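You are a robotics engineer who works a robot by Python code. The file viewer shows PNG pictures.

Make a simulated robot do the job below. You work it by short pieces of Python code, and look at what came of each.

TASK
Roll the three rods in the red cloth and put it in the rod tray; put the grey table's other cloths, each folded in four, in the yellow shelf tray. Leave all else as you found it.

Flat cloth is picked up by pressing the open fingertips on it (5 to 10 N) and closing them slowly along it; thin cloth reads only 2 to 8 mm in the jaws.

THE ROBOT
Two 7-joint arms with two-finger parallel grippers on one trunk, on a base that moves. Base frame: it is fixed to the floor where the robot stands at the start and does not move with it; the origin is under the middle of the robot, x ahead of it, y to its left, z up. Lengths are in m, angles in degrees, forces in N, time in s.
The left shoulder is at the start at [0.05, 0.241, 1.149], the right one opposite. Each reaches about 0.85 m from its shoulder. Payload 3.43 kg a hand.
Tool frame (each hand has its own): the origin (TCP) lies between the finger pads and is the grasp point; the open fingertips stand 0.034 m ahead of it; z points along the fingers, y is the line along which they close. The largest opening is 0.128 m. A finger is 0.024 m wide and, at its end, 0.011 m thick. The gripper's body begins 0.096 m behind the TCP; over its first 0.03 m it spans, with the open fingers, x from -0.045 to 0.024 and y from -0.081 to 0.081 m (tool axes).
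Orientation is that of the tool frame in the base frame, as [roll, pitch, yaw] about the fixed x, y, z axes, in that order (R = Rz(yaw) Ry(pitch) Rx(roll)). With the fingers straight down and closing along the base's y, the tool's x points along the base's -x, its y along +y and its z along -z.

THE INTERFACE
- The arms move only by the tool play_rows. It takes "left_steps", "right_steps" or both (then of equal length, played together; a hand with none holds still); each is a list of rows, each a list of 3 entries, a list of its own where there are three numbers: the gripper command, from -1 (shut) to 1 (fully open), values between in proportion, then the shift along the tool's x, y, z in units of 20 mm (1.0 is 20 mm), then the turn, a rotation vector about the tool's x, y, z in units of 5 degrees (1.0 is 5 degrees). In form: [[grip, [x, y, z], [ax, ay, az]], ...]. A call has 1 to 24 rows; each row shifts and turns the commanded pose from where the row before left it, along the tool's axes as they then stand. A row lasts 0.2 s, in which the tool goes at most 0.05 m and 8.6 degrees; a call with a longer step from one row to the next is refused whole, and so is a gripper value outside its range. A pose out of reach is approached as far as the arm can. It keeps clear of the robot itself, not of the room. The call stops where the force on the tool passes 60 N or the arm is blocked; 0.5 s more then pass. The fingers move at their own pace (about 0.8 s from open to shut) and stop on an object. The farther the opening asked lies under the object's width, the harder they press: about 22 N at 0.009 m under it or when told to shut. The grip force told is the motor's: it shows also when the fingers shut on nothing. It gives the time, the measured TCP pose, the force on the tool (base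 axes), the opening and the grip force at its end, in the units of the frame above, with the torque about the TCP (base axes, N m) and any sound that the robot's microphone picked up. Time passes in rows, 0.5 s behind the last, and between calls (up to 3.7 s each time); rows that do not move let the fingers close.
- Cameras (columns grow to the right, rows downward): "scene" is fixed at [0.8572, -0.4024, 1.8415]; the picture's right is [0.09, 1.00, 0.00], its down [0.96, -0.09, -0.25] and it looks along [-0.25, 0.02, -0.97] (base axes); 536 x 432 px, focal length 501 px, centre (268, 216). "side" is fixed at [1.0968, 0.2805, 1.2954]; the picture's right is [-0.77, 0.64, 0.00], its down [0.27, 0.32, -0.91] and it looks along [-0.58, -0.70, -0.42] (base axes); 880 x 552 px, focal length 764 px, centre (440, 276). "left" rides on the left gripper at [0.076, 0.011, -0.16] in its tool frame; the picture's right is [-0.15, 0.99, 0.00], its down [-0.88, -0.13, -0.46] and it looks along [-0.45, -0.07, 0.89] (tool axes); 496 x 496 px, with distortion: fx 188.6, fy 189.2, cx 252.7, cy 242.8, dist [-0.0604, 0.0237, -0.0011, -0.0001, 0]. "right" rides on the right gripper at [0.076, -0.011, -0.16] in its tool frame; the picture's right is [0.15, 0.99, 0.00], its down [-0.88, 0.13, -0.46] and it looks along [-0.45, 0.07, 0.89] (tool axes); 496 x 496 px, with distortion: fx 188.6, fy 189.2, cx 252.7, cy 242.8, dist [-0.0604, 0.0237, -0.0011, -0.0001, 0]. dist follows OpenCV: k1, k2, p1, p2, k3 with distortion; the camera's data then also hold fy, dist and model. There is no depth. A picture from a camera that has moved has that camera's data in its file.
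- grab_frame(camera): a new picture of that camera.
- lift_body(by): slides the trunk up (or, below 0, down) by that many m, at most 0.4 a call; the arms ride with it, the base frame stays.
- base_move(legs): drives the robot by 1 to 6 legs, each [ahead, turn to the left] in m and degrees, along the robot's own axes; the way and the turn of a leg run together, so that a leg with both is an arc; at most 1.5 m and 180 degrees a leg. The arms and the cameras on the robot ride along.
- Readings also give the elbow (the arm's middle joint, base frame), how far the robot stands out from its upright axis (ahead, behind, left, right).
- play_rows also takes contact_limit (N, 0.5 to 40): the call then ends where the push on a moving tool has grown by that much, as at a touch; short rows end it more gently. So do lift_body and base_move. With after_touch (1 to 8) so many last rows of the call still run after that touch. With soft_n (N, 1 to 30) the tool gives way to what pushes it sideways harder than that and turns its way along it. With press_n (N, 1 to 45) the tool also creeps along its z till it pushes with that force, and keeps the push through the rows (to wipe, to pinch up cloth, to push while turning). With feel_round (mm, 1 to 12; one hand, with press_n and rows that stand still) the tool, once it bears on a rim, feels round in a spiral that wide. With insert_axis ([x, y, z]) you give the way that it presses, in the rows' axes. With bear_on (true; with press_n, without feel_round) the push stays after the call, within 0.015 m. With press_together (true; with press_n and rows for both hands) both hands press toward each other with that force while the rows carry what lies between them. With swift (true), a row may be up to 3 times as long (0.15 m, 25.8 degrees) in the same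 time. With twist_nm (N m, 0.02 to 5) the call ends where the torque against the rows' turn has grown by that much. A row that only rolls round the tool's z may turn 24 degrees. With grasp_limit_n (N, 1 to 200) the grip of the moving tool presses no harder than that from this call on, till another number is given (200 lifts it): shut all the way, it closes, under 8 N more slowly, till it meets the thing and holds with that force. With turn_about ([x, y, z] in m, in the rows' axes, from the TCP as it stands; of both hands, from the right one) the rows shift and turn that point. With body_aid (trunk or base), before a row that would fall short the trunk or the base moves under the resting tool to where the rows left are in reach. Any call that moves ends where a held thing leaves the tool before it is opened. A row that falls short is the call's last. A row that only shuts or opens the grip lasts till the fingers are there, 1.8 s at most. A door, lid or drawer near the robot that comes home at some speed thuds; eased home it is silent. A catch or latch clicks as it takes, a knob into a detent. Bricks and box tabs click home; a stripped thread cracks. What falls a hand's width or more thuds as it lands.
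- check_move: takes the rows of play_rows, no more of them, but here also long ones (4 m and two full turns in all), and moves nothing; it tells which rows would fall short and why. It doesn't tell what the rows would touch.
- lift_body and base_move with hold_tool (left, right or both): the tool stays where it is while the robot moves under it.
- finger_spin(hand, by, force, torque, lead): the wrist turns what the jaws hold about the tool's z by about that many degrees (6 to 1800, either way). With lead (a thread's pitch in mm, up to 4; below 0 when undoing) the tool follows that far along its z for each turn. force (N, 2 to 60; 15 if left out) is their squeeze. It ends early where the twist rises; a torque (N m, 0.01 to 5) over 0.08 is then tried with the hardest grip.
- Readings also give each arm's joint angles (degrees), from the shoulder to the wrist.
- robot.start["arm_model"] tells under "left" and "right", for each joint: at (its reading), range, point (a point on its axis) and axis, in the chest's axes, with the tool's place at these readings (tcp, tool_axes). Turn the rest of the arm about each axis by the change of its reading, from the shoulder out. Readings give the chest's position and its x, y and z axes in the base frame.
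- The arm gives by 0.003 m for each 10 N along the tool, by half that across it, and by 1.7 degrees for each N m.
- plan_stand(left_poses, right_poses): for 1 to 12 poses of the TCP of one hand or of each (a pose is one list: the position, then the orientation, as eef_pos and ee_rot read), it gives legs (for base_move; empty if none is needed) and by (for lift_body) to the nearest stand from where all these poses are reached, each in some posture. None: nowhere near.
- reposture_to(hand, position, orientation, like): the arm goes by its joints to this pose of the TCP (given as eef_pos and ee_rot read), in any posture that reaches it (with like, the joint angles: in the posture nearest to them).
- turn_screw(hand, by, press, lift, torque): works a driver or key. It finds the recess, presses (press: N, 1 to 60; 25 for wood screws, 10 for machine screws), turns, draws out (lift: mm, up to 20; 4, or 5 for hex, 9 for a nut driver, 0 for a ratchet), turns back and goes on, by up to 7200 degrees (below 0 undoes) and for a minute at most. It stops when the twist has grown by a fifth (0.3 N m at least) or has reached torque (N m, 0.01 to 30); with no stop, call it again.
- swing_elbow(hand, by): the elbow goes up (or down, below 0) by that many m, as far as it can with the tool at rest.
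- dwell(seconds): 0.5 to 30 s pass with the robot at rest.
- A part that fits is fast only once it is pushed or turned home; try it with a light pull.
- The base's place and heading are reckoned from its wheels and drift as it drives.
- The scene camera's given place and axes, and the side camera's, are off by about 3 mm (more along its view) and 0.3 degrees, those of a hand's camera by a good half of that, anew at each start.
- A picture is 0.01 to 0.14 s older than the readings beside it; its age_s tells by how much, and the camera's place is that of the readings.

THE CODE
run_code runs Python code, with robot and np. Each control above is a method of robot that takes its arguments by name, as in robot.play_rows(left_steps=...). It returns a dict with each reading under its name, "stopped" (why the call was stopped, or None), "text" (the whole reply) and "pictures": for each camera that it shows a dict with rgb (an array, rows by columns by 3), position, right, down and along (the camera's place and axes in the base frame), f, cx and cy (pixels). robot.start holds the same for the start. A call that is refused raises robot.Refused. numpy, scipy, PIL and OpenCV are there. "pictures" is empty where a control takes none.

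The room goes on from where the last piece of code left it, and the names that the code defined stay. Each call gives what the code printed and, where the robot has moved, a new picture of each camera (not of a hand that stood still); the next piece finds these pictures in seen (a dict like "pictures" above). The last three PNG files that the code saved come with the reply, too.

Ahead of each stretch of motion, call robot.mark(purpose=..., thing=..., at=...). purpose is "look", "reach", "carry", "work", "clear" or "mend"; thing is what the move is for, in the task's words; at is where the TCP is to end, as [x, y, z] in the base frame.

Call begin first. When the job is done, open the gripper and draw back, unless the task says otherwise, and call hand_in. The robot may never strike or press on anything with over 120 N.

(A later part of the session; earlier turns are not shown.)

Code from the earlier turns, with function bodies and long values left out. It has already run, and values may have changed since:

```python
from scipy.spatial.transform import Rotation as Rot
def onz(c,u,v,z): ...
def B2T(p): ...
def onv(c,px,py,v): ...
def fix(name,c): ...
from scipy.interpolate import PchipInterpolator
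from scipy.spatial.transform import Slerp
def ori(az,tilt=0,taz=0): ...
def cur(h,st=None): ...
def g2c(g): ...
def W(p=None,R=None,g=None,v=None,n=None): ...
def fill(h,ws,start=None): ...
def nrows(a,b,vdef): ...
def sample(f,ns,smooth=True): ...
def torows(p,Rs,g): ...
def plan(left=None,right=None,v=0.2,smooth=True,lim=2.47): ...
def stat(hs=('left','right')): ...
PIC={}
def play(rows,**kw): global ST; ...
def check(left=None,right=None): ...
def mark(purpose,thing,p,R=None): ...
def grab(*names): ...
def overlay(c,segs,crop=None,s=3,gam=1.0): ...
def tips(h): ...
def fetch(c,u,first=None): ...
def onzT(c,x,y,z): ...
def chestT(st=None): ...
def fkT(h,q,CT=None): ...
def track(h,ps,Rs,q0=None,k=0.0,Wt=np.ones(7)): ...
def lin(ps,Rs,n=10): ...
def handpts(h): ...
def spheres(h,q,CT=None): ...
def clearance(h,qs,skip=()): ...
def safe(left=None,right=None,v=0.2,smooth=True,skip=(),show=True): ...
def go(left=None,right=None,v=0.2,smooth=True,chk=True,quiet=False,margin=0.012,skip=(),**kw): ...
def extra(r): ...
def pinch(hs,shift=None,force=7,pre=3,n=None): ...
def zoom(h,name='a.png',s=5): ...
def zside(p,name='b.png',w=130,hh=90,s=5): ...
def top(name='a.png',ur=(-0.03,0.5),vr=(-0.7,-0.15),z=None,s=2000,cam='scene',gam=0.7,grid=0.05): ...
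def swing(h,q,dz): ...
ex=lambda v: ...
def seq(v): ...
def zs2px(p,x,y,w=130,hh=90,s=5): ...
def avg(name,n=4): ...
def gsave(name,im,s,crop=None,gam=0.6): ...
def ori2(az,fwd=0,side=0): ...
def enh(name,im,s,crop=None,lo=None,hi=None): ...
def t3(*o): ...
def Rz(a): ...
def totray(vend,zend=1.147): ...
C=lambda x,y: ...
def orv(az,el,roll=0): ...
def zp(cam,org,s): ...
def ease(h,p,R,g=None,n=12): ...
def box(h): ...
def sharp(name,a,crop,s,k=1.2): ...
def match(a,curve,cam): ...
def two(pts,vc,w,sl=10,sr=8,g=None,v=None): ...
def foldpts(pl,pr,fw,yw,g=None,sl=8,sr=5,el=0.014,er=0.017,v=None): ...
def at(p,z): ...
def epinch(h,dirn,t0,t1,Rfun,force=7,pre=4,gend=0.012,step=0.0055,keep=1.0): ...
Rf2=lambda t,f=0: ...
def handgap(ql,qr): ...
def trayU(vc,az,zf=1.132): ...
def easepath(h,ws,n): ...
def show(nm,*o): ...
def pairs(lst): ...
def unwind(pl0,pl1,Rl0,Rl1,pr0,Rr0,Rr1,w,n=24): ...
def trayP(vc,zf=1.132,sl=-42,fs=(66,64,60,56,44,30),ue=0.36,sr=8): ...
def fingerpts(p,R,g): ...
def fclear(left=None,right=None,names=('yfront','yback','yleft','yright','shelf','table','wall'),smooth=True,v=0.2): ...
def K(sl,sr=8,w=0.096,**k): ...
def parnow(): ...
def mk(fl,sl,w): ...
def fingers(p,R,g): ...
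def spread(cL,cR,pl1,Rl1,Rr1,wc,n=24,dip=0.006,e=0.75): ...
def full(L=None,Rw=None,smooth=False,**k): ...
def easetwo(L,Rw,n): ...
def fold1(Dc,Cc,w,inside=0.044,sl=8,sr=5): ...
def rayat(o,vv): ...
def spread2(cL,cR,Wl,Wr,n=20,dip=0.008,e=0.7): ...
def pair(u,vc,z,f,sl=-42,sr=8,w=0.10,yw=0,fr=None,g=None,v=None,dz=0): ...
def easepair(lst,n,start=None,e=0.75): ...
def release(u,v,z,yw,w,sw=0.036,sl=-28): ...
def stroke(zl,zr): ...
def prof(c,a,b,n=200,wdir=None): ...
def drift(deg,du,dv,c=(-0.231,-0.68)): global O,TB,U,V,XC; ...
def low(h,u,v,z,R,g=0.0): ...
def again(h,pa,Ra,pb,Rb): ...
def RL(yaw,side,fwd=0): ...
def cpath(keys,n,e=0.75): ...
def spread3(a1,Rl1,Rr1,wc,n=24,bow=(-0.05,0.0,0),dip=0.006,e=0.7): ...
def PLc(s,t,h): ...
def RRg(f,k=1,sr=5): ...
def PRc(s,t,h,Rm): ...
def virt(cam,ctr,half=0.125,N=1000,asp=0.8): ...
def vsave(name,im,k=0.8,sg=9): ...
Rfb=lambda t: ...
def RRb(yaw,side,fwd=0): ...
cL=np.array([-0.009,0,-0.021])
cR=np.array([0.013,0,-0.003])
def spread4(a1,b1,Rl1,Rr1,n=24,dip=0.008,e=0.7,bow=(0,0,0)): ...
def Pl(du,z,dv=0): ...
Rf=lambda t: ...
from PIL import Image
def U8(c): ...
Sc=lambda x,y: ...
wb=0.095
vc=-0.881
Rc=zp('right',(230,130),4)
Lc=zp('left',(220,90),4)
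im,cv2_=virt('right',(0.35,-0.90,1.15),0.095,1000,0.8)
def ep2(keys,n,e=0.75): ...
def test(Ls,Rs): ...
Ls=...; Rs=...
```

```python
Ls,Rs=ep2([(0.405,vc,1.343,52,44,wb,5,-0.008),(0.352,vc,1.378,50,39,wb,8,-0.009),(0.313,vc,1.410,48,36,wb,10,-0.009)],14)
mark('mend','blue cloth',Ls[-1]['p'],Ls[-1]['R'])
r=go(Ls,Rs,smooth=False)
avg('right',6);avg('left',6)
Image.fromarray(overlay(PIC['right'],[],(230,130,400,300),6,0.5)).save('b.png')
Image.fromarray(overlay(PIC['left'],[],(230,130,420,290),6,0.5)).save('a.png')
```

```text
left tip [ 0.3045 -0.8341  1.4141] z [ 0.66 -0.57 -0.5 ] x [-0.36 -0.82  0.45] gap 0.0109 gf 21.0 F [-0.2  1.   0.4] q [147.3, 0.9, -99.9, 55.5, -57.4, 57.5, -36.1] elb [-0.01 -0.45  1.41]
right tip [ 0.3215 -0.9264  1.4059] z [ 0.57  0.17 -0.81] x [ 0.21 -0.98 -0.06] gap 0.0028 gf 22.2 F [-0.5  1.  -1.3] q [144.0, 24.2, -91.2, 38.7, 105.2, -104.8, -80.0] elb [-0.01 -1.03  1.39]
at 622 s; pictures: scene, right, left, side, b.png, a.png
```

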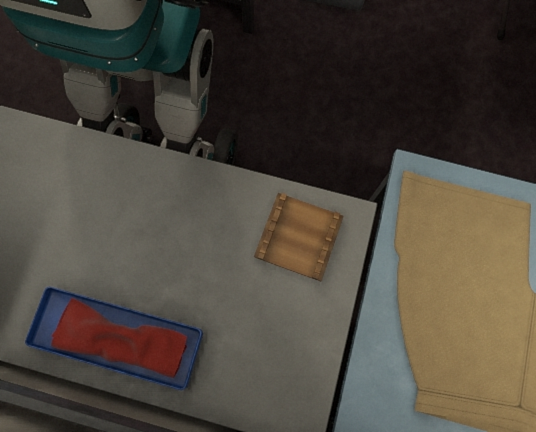

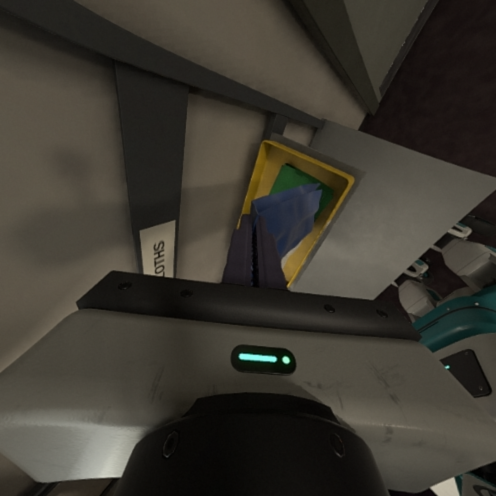

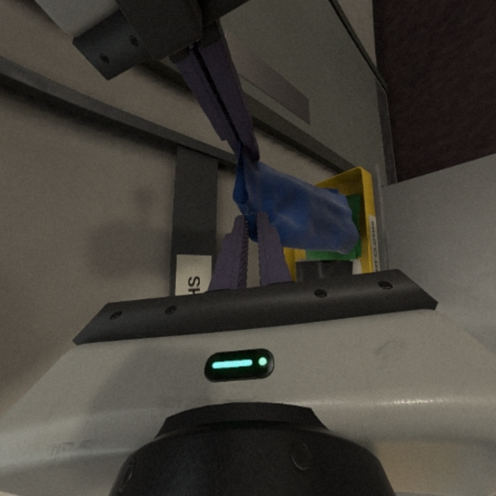

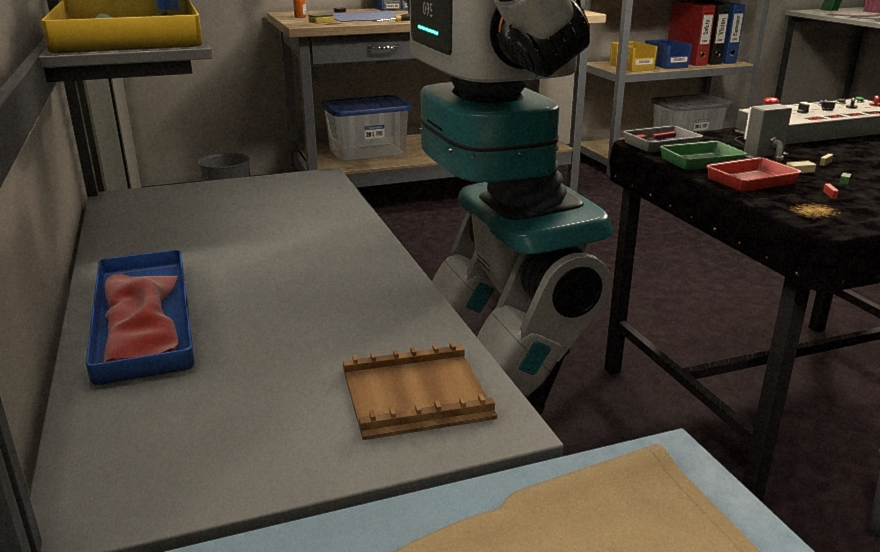

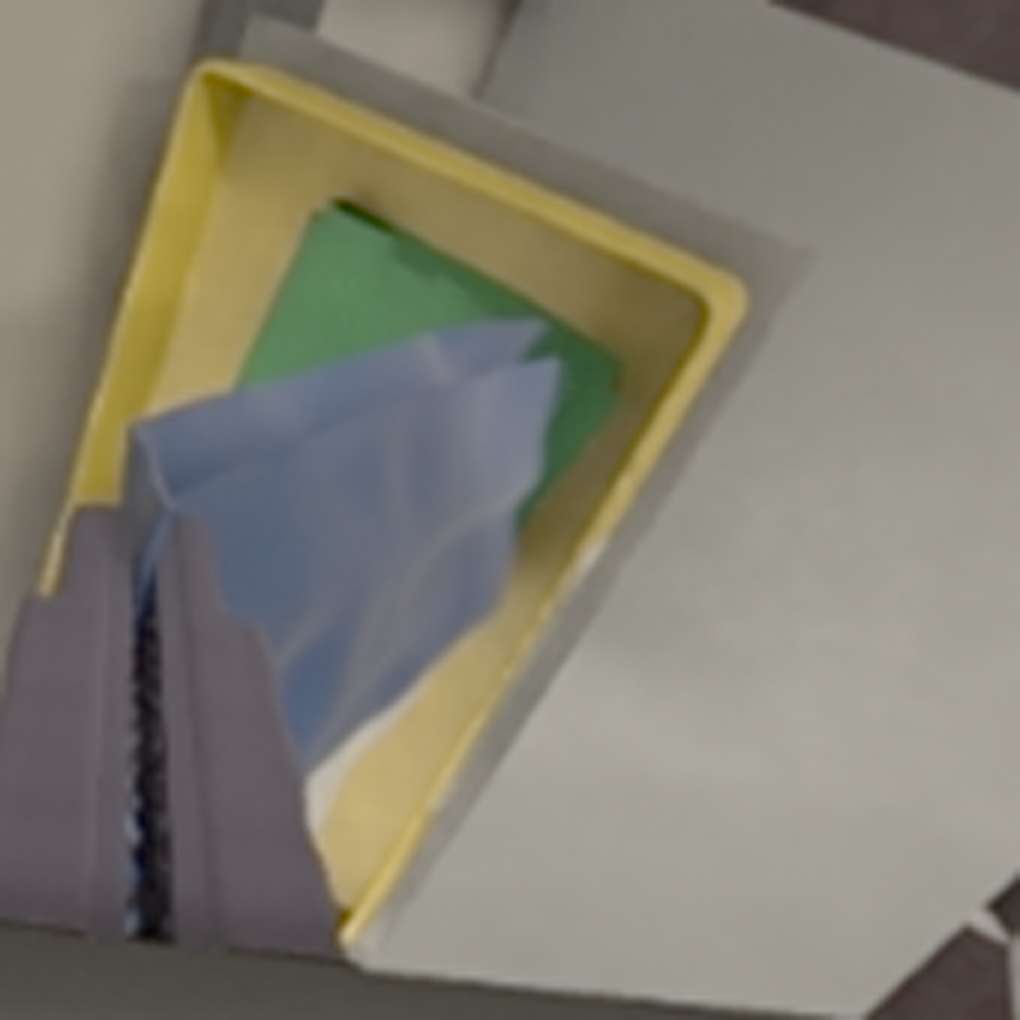

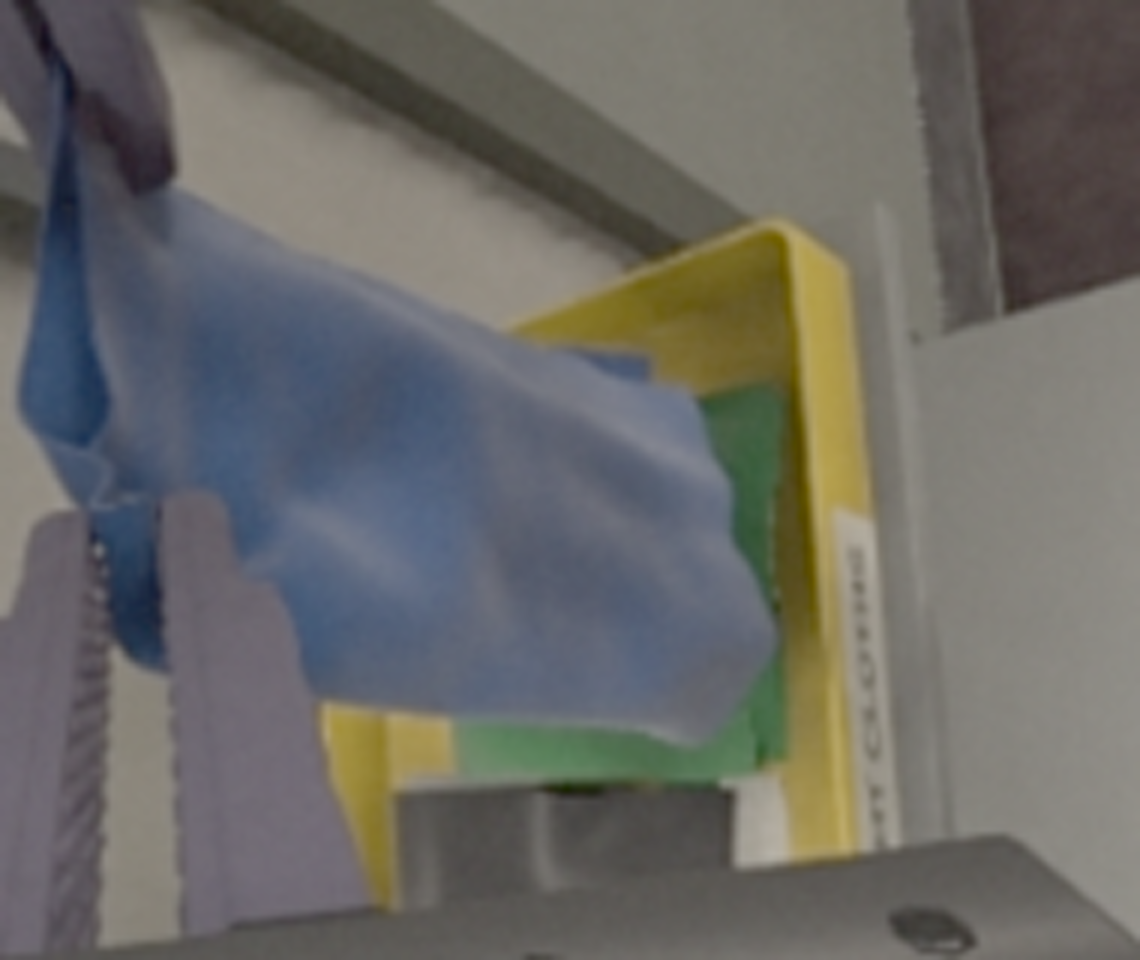

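```python
Rc=zp('right',(230,130),6);Lc=zp('left',(230,130),6)
print('inner corner',t3(Rc(548,321),Lc(649,358)))
print('outer corner',t3(Rc(560,357),Lc(694,392)))
print('bulge',t3(Rc(540,480),Lc(733,490)))
print('notch',t3(Rc(517,520),Lc(730,535)))
print('bulge2',t3(Rc(500,603),Lc(780,640)),t3(Rc(508,570),Lc(780,640)))
print('green fr',t3(Rc(622,366),Lc(767,384)))
avg('side',6)
Image.fromarray(overlay(PIC['side'],[],(40,0,210,60),6,0.6)).save('c.png')
im,cvL=virt('left',(0.32,-0.875,1.17),0.095,1000,0.8);vsave('a.png',im)
im,cvR=virt('right',(0.32,-0.875,1.17),0.095,1000,0.8);vsave('b.png',im)
```

```text
inner corner (array([ 0.3314, -0.9458,  1.1693]), np.float64(0.0022))
outer corner (array([ 0.3244, -0.9343,  1.155 ]), np.float64(0.0013))
bulge (array([ 0.3097, -0.895 ,  1.162 ]), np.float64(0.0022))
notch (array([ 0.3096, -0.8794,  1.1661]), np.float64(0.0025))
bulge2 (array([ 0.301 , -0.8444,  1.1569]), np.float64(0.0018)) (array([ 0.3089, -0.848 ,  1.1357]), np.float64(0.0028))
green fr (array([ 0.3075, -0.9366,  1.1364]), np.float64(0.0014))
at 622 s; pictures: c.png, a.png, b.png
```

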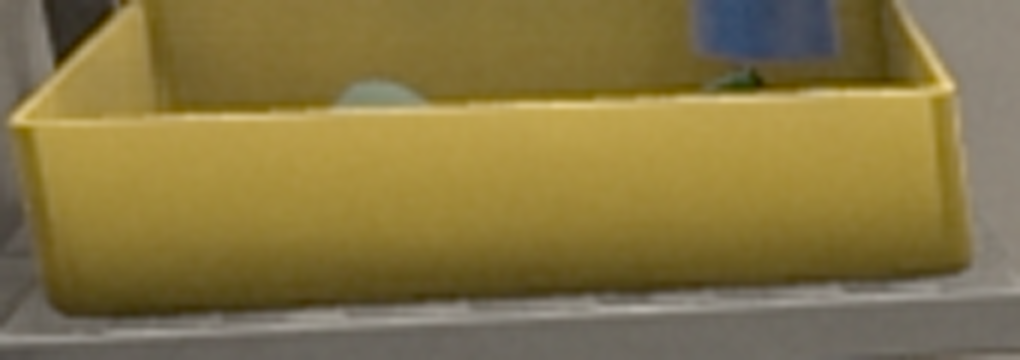

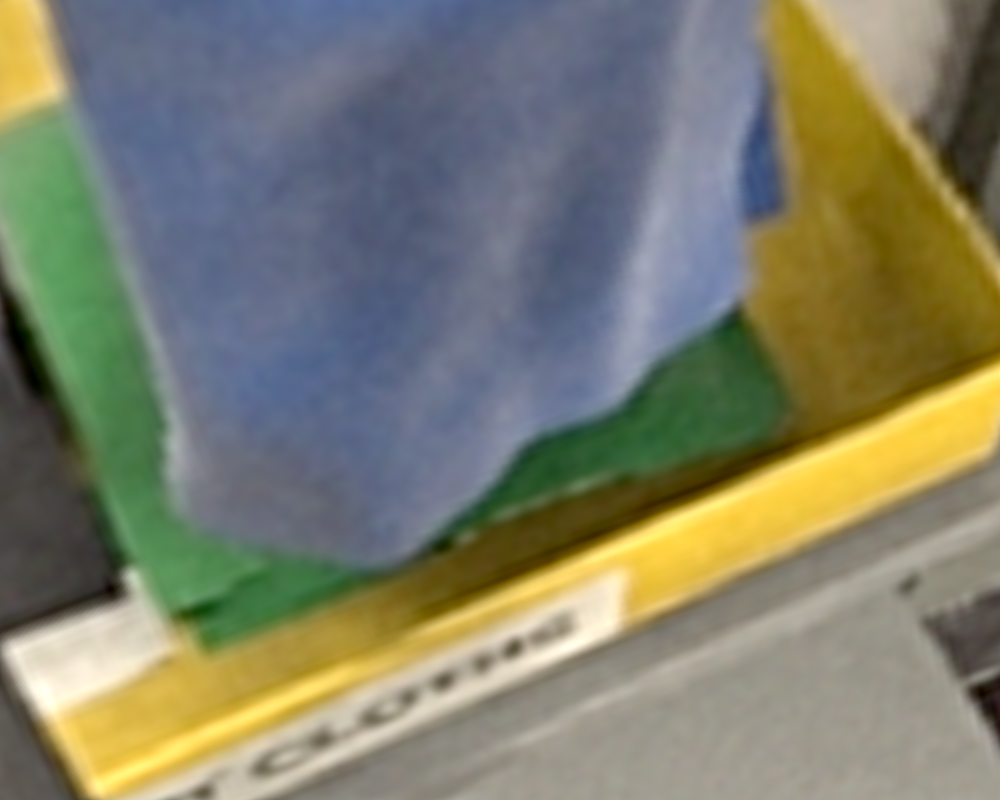

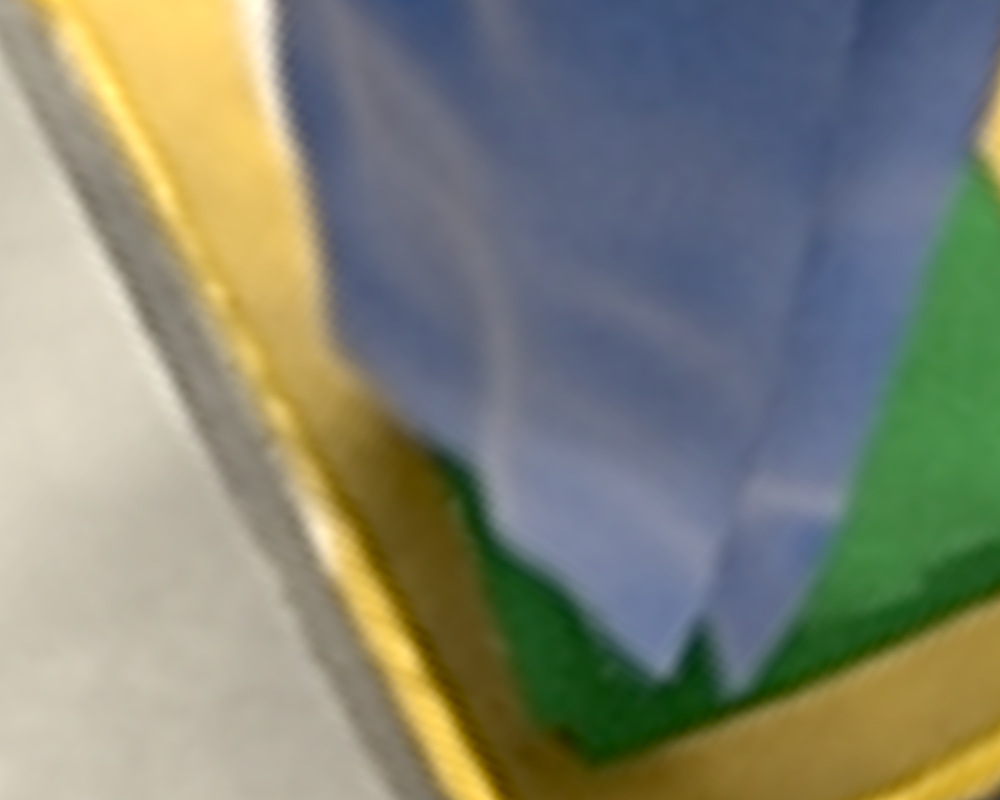

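```python
avg('right',8);avg('left',8);avg('side',6)
im,cvL=virt('left',(0.32,-0.875,1.17),0.095,1000,0.8);vsave('a.png',im)
im,cvR=virt('right',(0.32,-0.875,1.17),0.095,1000,0.8);vsave('b.png',im)
Image.fromarray(overlay(PIC['side'],[],(140,0,200,30),16,0.6)).save('c.png')
```

```text
at 622 s; pictures: a.png, b.png, c.png
```

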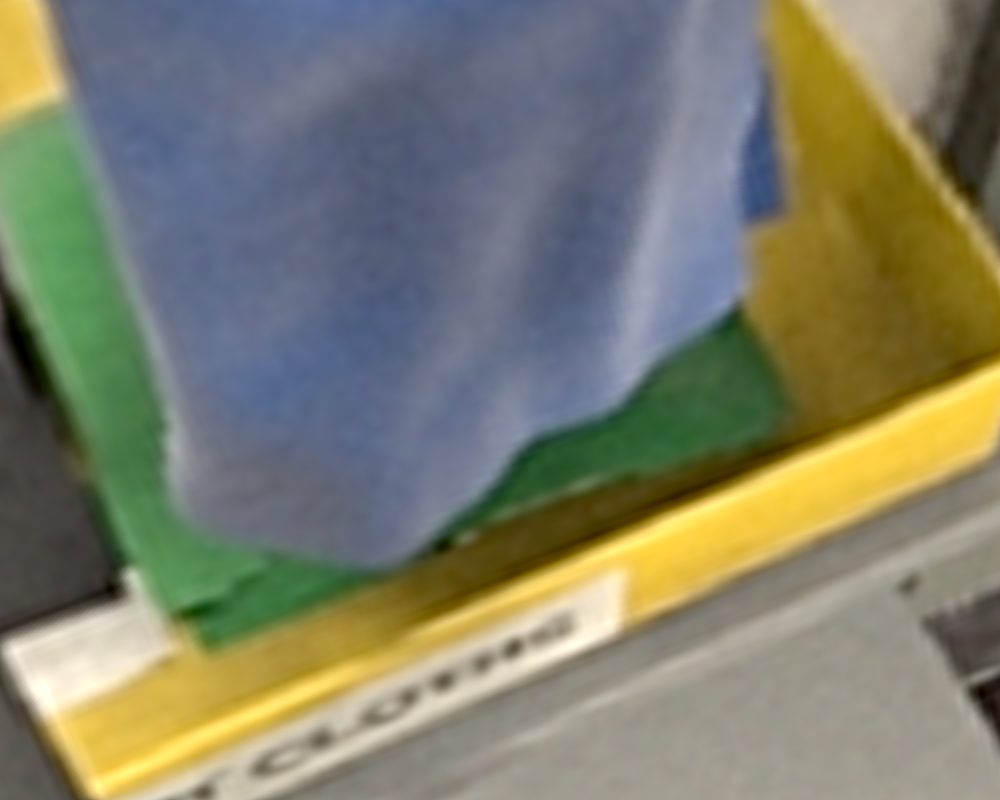

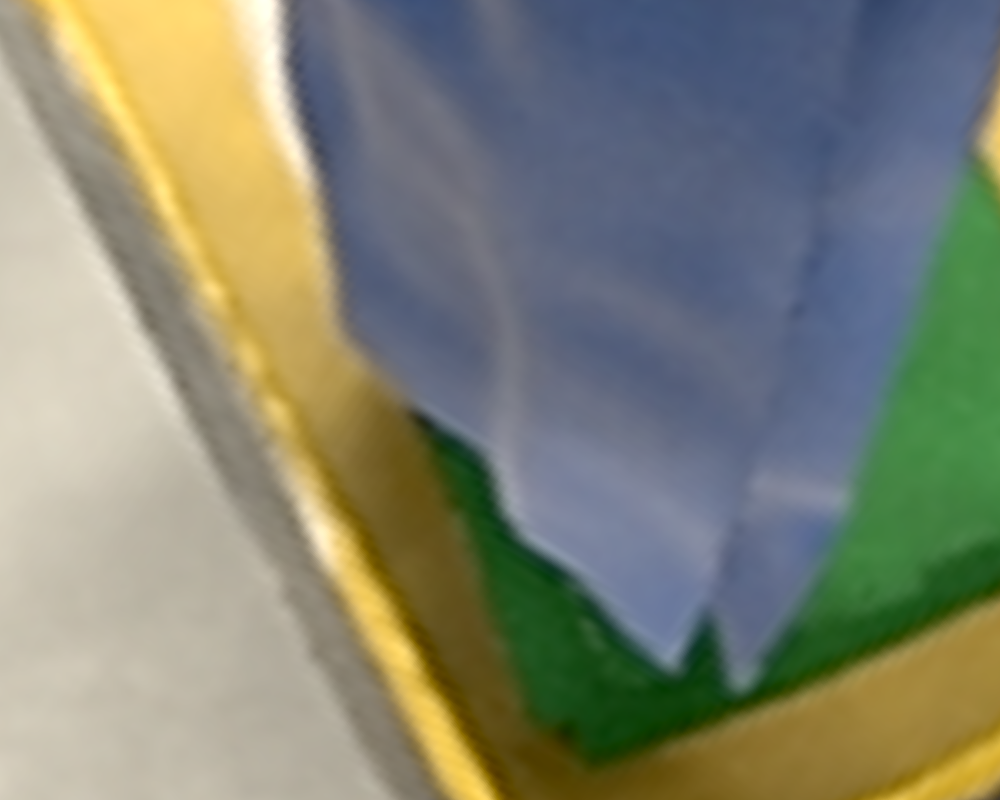

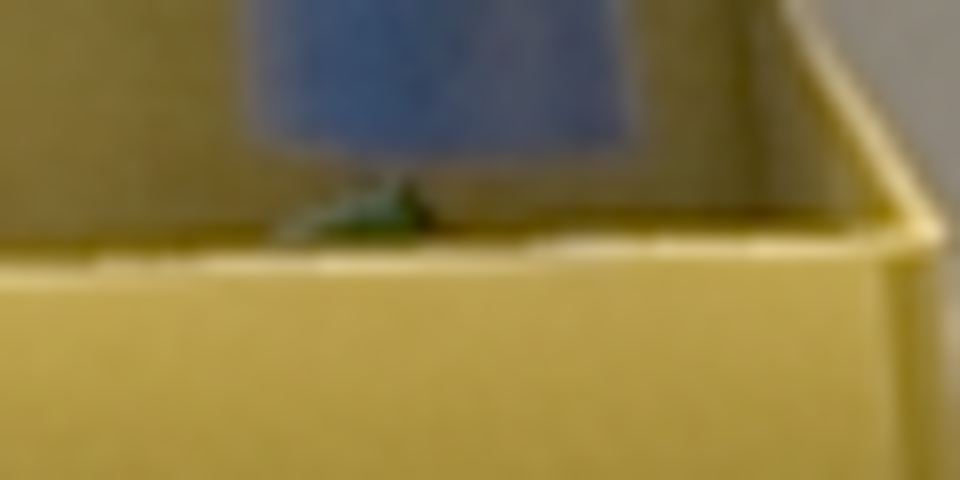

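```python
Sd=zp('side',(140,0),16)
print('inner',t3(cvR(742,695),cvL(787,212)))
print('outer',t3(cvR(676,675),cvL(748,292)))
print('bulge',t3(cvR(517,533),cvL(622,405)))
print('notch',t3(cvR(485,455),cvL(528,445)))
print('bulge2',t3(cvR(347,335),cvL(385,570)),t3(Sd(632,152),cvL(385,570)))
print('spine',t3(Sd(370,157),cvL(180,515)),t3(Sd(260,145),cvL(180,515)),t3(Sd(260,145),cvL(168,450)))
print('green bump',t3(Sd(400,182),cvL(170,612)),B2T(onv(PIC['side'],*Sd(400,182)[1:],-0.81)) if True else 0)
```

```text
inner (array([ 0.3324, -0.946 ,  1.1685]), np.float64(0.0009))
outer (array([ 0.326 , -0.9345,  1.1563]), np.float64(0.0005))
bulge (array([ 0.3119, -0.8976,  1.1622]), np.float64(0.0003))
notch (array([ 0.3149, -0.8787,  1.1567]), np.float64(0.0002))
bulge2 (array([ 0.303 , -0.8426,  1.1566]), np.float64(0.0005)) (array([ 0.3024, -0.8417,  1.1625]), np.float64(0.0013))
spine (array([ 0.3285, -0.8117,  1.1655]), np.float64(0.0014)) (array([ 0.3345, -0.8121,  1.1648]), np.float64(0.0064)) (array([ 0.3399, -0.8147,  1.1673]), np.float64(0.0002))
green bump (array([ 0.3202, -0.8031,  1.1612]), np.float64(0.0078)) [ 0.0198 -0.7039  1.1638]
at 622 s; pictures: none, as the robot has not moved
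```

```python
vc=-0.880
keys=[(0.307,vc,1.403,48,35,wb,13,-0.005),(0.311,vc,1.3965,48,35,wb,13,-0.004),(0.327,vc,1.3925,48,35,wb,13,-0.004),(0.349,vc,1.384,49,35,wb,12,-0.004),(0.375,vc,1.366,49,36,wb,11,-0.005),(0.408,vc-0.001,1.337,50,37,wb,9,-0.006),(0.439,vc-0.002,1.304,50,38,wb,6,-0.008),(0.455,vc-0.002,1.277,49,38,wb,4,-0.009)]
Ls,Rs=ep2(keys,24)
test(Ls,Rs)
for a,b in zip(Ls,Rs): print(a['p'].round(3),b['p'].round(3))
```

```text
left 24 rows; end q [122.  -3. -97.  42. -63.  47. -59.] elbow [ 0.08 -0.47  1.31] {'rail2': (0.056, 23, 'hand')}
right 24 rows; end q [122.  26. -82.  44.  89. -88. -75.] elbow [ 0.06 -1.03  1.31] {'rail2': (0.048, 23, 'hand')}
fingers {'left': {}, 'right': {}}
every row is in reach
[ 0.302 -0.834  1.413] [ 0.32  -0.926  1.405]
[ 0.299 -0.834  1.411] [ 0.319 -0.926  1.404]
[ 0.297 -0.834  1.408] [ 0.318 -0.926  1.402]
[ 0.297 -0.834  1.404] [ 0.318 -0.926  1.399]
[ 0.3   -0.834  1.398] [ 0.322 -0.926  1.394]
[ 0.307 -0.834  1.396] [ 0.329 -0.926  1.392]
[ 0.318 -0.834  1.394] [ 0.339 -0.926  1.39 ]
[ 0.329 -0.834  1.39 ] [ 0.349 -0.926  1.386]
[ 0.341 -0.834  1.385] [ 0.36  -0.926  1.381]
[ 0.353 -0.833  1.378] [ 0.372 -0.927  1.373]
[ 0.365 -0.833  1.369] [ 0.384 -0.927  1.364]
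[ 0.378 -0.834  1.359] [ 0.395 -0.927  1.354]
[ 0.39  -0.834  1.349] [ 0.406 -0.927  1.344]
[ 0.401 -0.834  1.339] [ 0.416 -0.928  1.333]
[ 0.412 -0.834  1.33 ] [ 0.426 -0.928  1.323]
[ 0.422 -0.835  1.321] [ 0.434 -0.929  1.314]
[ 0.43  -0.835  1.313] [ 0.441 -0.929  1.305]
[ 0.436 -0.835  1.305] [ 0.446 -0.929  1.297]
[ 0.441 -0.835  1.299] [ 0.45  -0.929  1.29 ]
[ 0.445 -0.835  1.293] [ 0.453 -0.929  1.285]
[ 0.447 -0.835  1.289] [ 0.455 -0.929  1.28 ]
[ 0.449 -0.835  1.286] [ 0.456 -0.929  1.277]
[ 0.451 -0.835  1.284] [ 0.457 -0.929  1.275]
[ 0.452 -0.835  1.281] [ 0.458 -0.929  1.272]
at 622 s; pictures: scene, side
```

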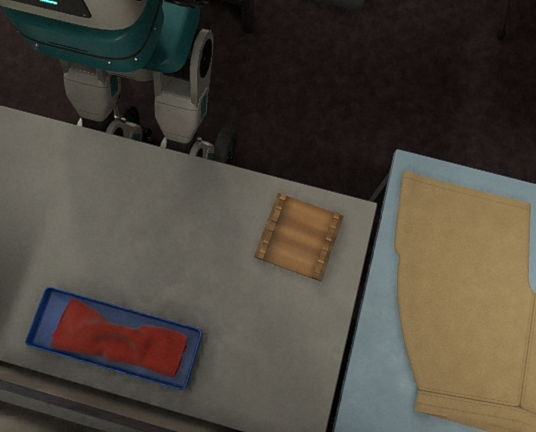

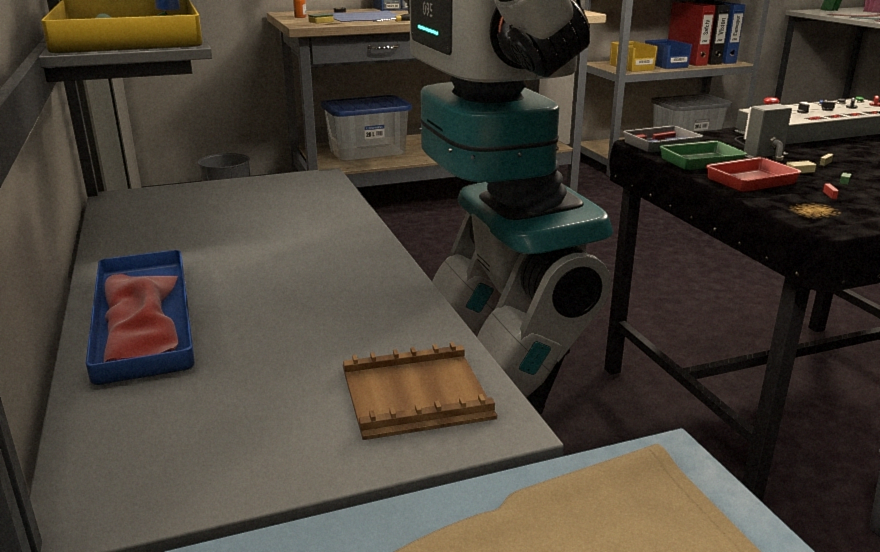

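```python
LZ=[1.406,1.399,1.395,1.387,1.370,1.340,1.308,1.281];RZ=[1.399,1.390,1.381,1.374,1.360,1.332,1.299,1.272]
VC=[-0.882,-0.884,-0.885,-0.885,-0.883,-0.882,-0.882,-0.882]
keys2=[(k[0],v_,(a+b)/2,k[3],k[4],k[5],k[6],b-a) for k,a,b,v_ in zip(keys,LZ,RZ,VC)]
Ls,Rs=ep2(keys2,24)
mark('mend','blue cloth',Ls[-1]['p'],Ls[-1]['R'])
r=go(Ls,Rs,smooth=False)
avg('right',6);avg('left',6)
Image.fromarray(overlay(PIC['right'],[],(230,130,470,330),4,0.5)).save('b.png')
Image.fromarray(overlay(PIC['left'],[],(220,90,480,320),4,0.5)).save('a.png')
```

```text
left tip [ 0.4522 -0.8344  1.2817] z [ 0.61 -0.62 -0.48] x [-0.45 -0.78  0.44] gap 0.0109 gf 21.5 F [-0.6 -0.1  0. ] q [122.9, -2.6, -99.4, 42.7, -61.3, 45.8, -58.1] elb [ 0.08 -0.47  1.32]
right tip [ 0.4581 -0.93    1.2714] z [ 0.6   0.11 -0.79] x [ 0.12 -0.99 -0.05] gap 0.0028 gf 21.8 F [-0.4 -0.5 -0.4] q [127.8, 25.2, -97.3, 43.0, 101.6, -83.6, -76.2] elb [ 0.05 -1.03  1.33]
at 627 s; pictures: scene, right, left, side, b.png, a.png
```

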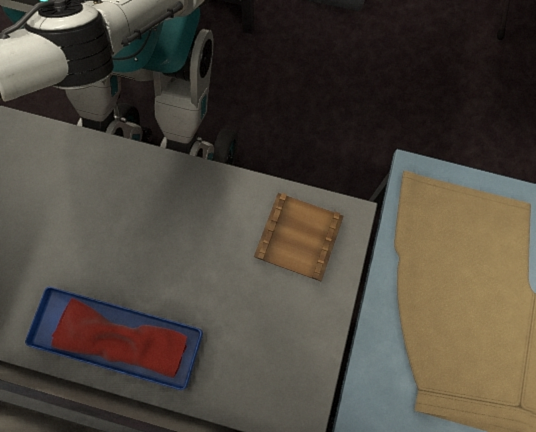

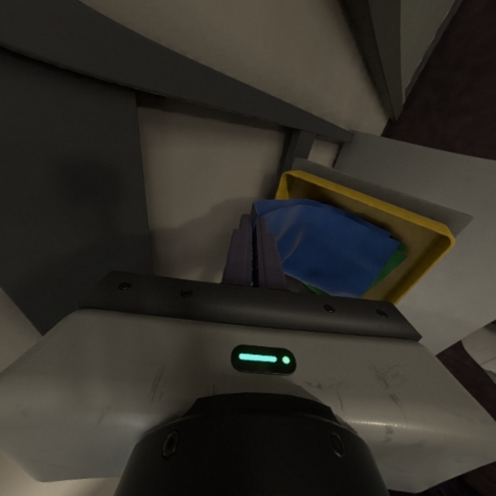

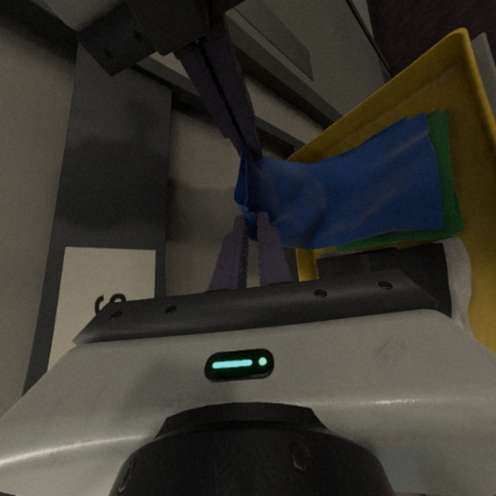

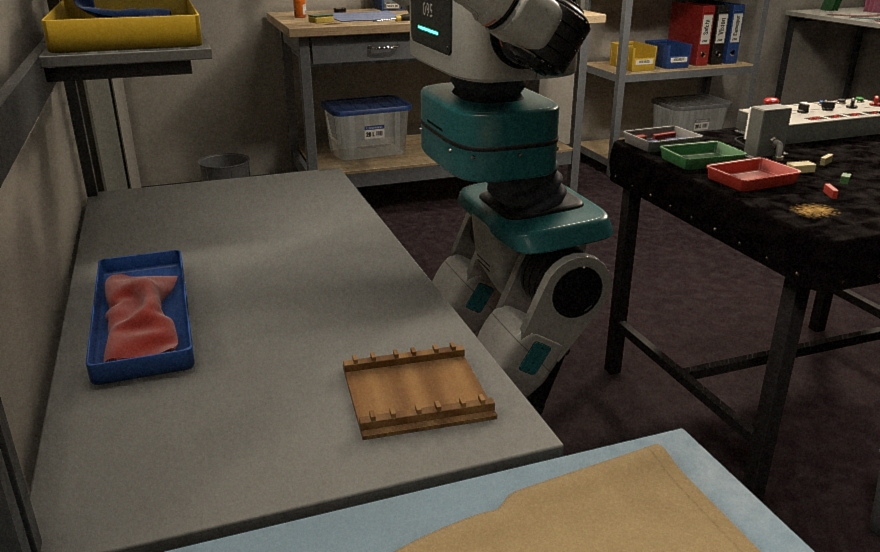

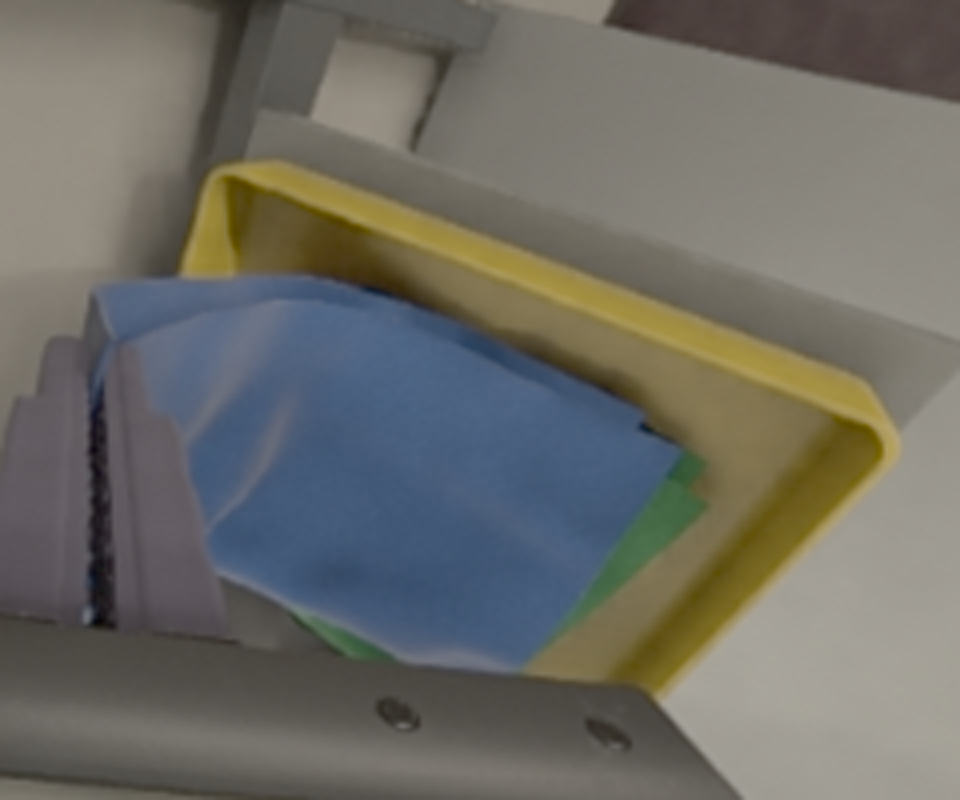

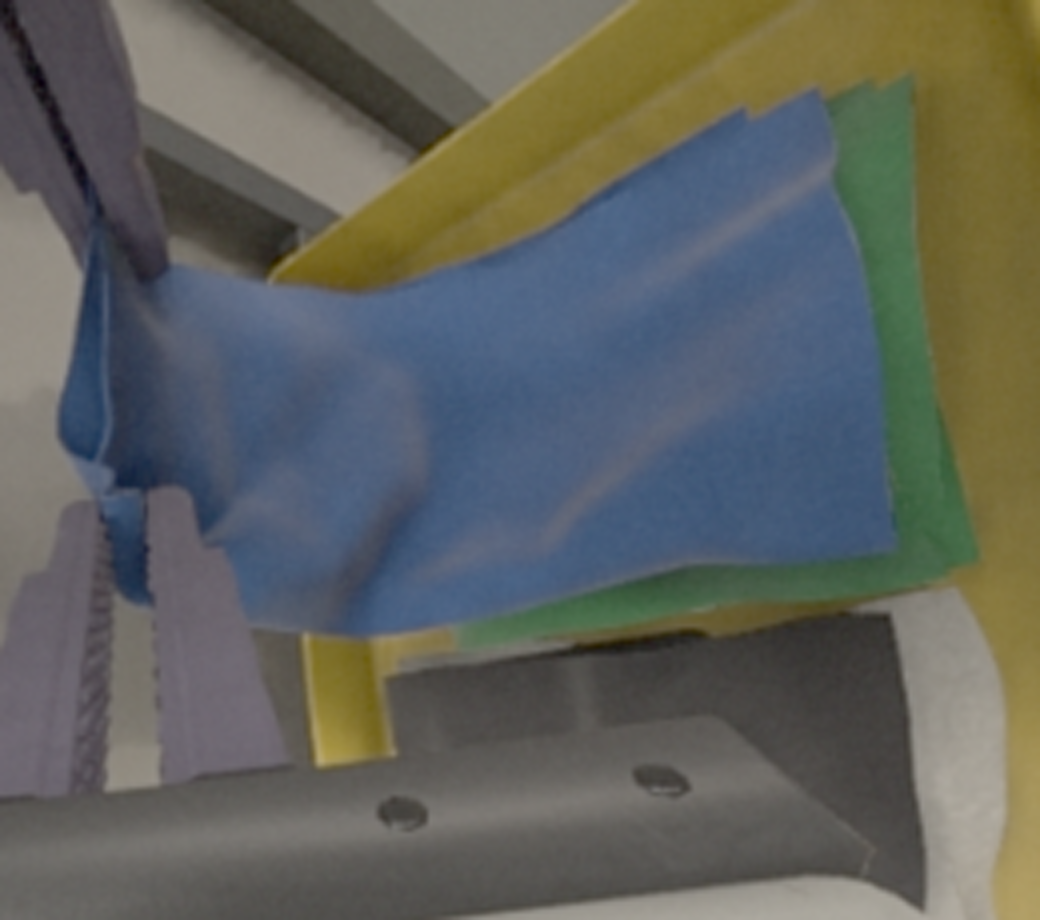

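```python
Rc=zp('right',(230,130),4);Lc=zp('left',(220,90),4)
print('inner corner',t3(Rc(645,412),Lc(744,106)))
print('outer corner',t3(Rc(683,451),Lc(818,89)))
for nm,xy,z in [('foot 1',(836,165),1.155),('foot 2',(865,290),1.152),('spine foot',(894,548),1.155),('spine mid',(700,563),1.162),('spine back',(500,610),1.16)]:
    print(nm,B2T(onz(PIC['left'],*Lc(*xy)[1:],z)))
avg('side',6)
Image.fromarray(overlay(PIC['side'],[],(40,0,210,60),6,0.6)).save('c.png')
Sd=zp('side',(40,0),6)
im,cvL=virt('left',(0.38,-0.875,1.17),0.12,1000,0.8);vsave('a.png',im)
im,cvR=virt('right',(0.38,-0.875,1.17),0.12,1000,0.8);vsave('b.png',im)
print(cL,cR)
```

```text
inner corner (array([ 0.3297, -0.9462,  1.142 ]), np.float64(0.0003))
outer corner (array([ 0.3148, -0.9394,  1.1411]), np.float64(0.0007))
foot 1 [ 0.315  -0.9082  1.155 ]
foot 2 [ 0.3165 -0.8751  1.152 ]
spine foot [ 0.3232 -0.8107  1.155 ]
spine mid [ 0.3593 -0.8156  1.162 ]
spine back [ 0.4169 -0.8147  1.16  ]
[-0.009  0.    -0.021] [ 0.013  0.    -0.003]
at 627 s; pictures: c.png, a.png, b.png
```

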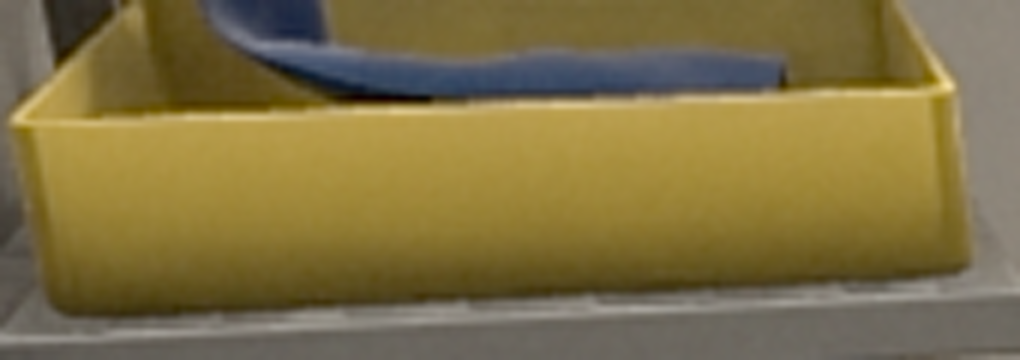

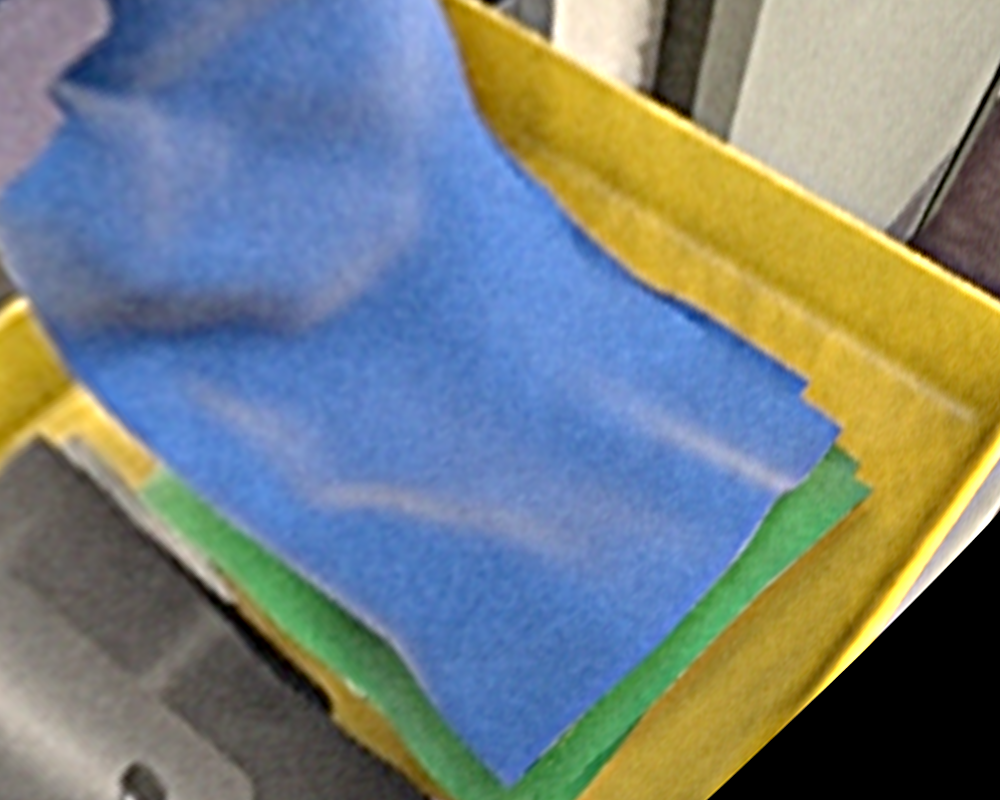

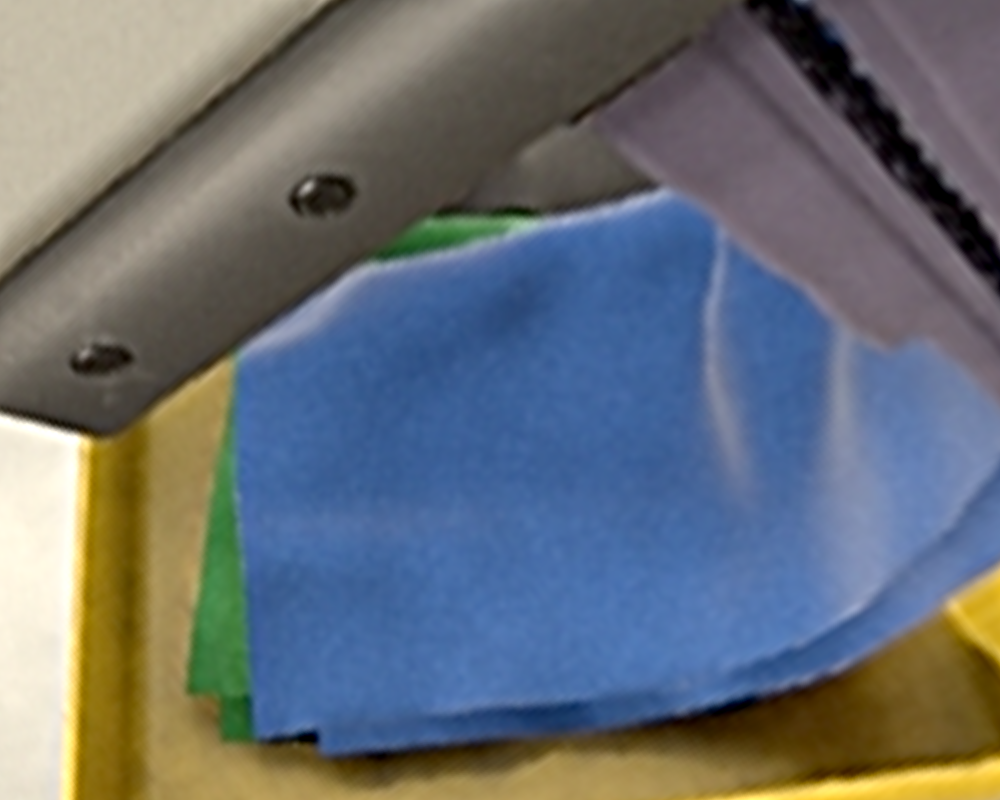

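```python
cL=np.array([-0.012,0,0]);cR=np.array([-0.012,0,0])
pl,Rl=cur('left');slL=Slerp([0,1],Rot.from_matrix([Rl,RL(22,-45)]))
RK=[(0.442,1.256,37,-0.931),(0.415,1.238,36,-0.932),(0.388,1.212,34,-0.932),(0.372,1.186,31,-0.932),(0.365,1.161,29,-0.932)]
LK=[(0.444,-0.827,1.260),(0.410,-0.827,1.247),(0.378,-0.827,1.223),(0.359,-0.828,1.199),(0.351,-0.828,1.177)]
keysF=[]
for (u,z,f_,v),l,a in zip(RK,LK,(0.15,0.42,0.7,0.9,1)):
    Rr_=ori2(-90,f_,4);keysF.append((np.array(l),slL(a).as_matrix(),np.array([u,v,z])+Rr_@cR,Rr_))
Ls,Rs=cpath(keysF,16)
test(Ls,Rs)
print(Ls[-1]['p'],Rs[-1]['p'])
for a,b in list(zip(Ls,Rs))[::3]:
    A=[a['p']+a['R']@np.array(c) for c in [(-0.012,0,0),(0.012,0,0)]];Bq=[b['p']+b['R']@np.array(c) for c in [(-0.012,0,0),(-0.012,0,-0.03)]]
    print(a['p'].round(3),b['p'].round(3),[round(float(np.linalg.norm(x-y)),3) for x in A for y in Bq])
```

```text
corner distances [0.093 0.093 0.092 0.092 0.093 0.093 0.094 0.094 0.094 0.094 0.094 0.094 0.094 0.094 0.094 0.094]
left 16 rows; end q [ 116.    6.  -89.   61.  -61.   60. -101.] elbow [ 0.1  -0.42  1.28] {'yfront': (0.042, 15, 'hand'), 'yleft': (0.051, 15, 'hand'), 'rail2': (0.058, 0, 'hand')}
right 16 rows; end q [122.  45. -92.  83.  95. -88. -51.] elbow [ 0.02 -1.12  1.28] {'rail2': (0.049, 0, 'hand')}
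fingers {'left': {}, 'right': {'yright': (0.0236, 16), 'shelf': (0.0279, 16)}}
every row is in reach
[ 0.3399 -0.8325  1.177 ] [ 0.365 -0.932  1.161]
[ 0.451 -0.835  1.279] [ 0.456 -0.93   1.269] [0.093, 0.1, 0.076, 0.078]
[ 0.439 -0.836  1.265] [ 0.443 -0.931  1.257] [0.092, 0.099, 0.075, 0.077]
[ 0.399 -0.835  1.249] [ 0.413 -0.932  1.237] [0.094, 0.097, 0.081, 0.08]
[ 0.36  -0.833  1.215] [ 0.381 -0.932  1.203] [0.094, 0.096, 0.087, 0.085]
[ 0.343 -0.833  1.188] [ 0.368 -0.932  1.173] [0.094, 0.095, 0.091, 0.088]
[ 0.34  -0.832  1.177] [ 0.365 -0.932  1.161] [0.094, 0.095, 0.092, 0.088]
at 627 s; pictures: scene, side
```

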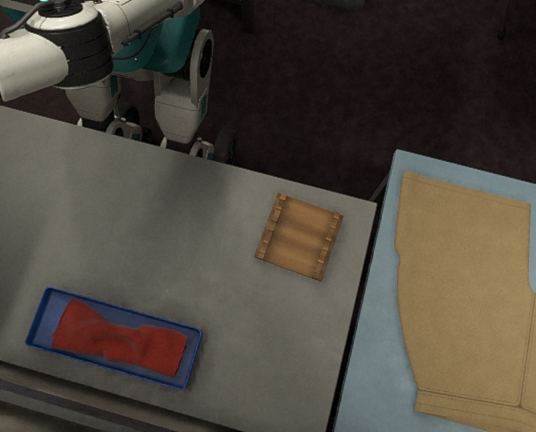

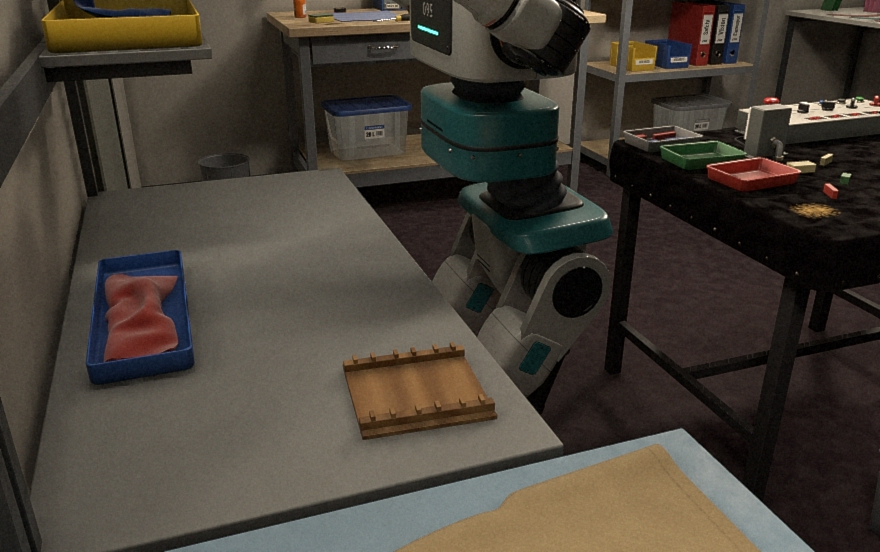

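```python
mark('work','blue cloth',Ls[-1]['p'],Ls[-1]['R'])
r=go(Ls,Rs,smooth=False)
avg('right',6);avg('left',6);avg('side',6)
Image.fromarray(overlay(PIC['right'],[],(130,130,370,300),4,0.5)).save('b.png')
Image.fromarray(overlay(PIC['left'],[],(110,90,390,320),4,0.5)).save('a.png')
Image.fromarray(overlay(PIC['side'],[],(40,0,210,60),6,0.6)).save('c.png')
```

```text
left tip [ 0.3398 -0.8316  1.177 ] z [ 0.26 -0.65 -0.71] x [-0.93 -0.37  0.  ] gap 0.0109 gf 21.2 F [-2.1  0.4  3.2] q [117.0, 6.2, -92.1, 60.9, -57.2, 59.7, -102.8] elb [ 0.09 -0.42  1.29]
right tip [ 0.3661 -0.9318  1.161 ] z [ 0.49  0.07 -0.87] x [ 0.03 -1.   -0.06] gap 0.0028 gf 22.0 F [-0.4 -0.1  1.1] q [127.6, 44.3, -100.7, 83.5, 99.5, -83.5, -51.7] elb [ 0.01 -1.12  1.29]
at 631 s; pictures: scene, right, left, side, b.png, a.png, c.png
```

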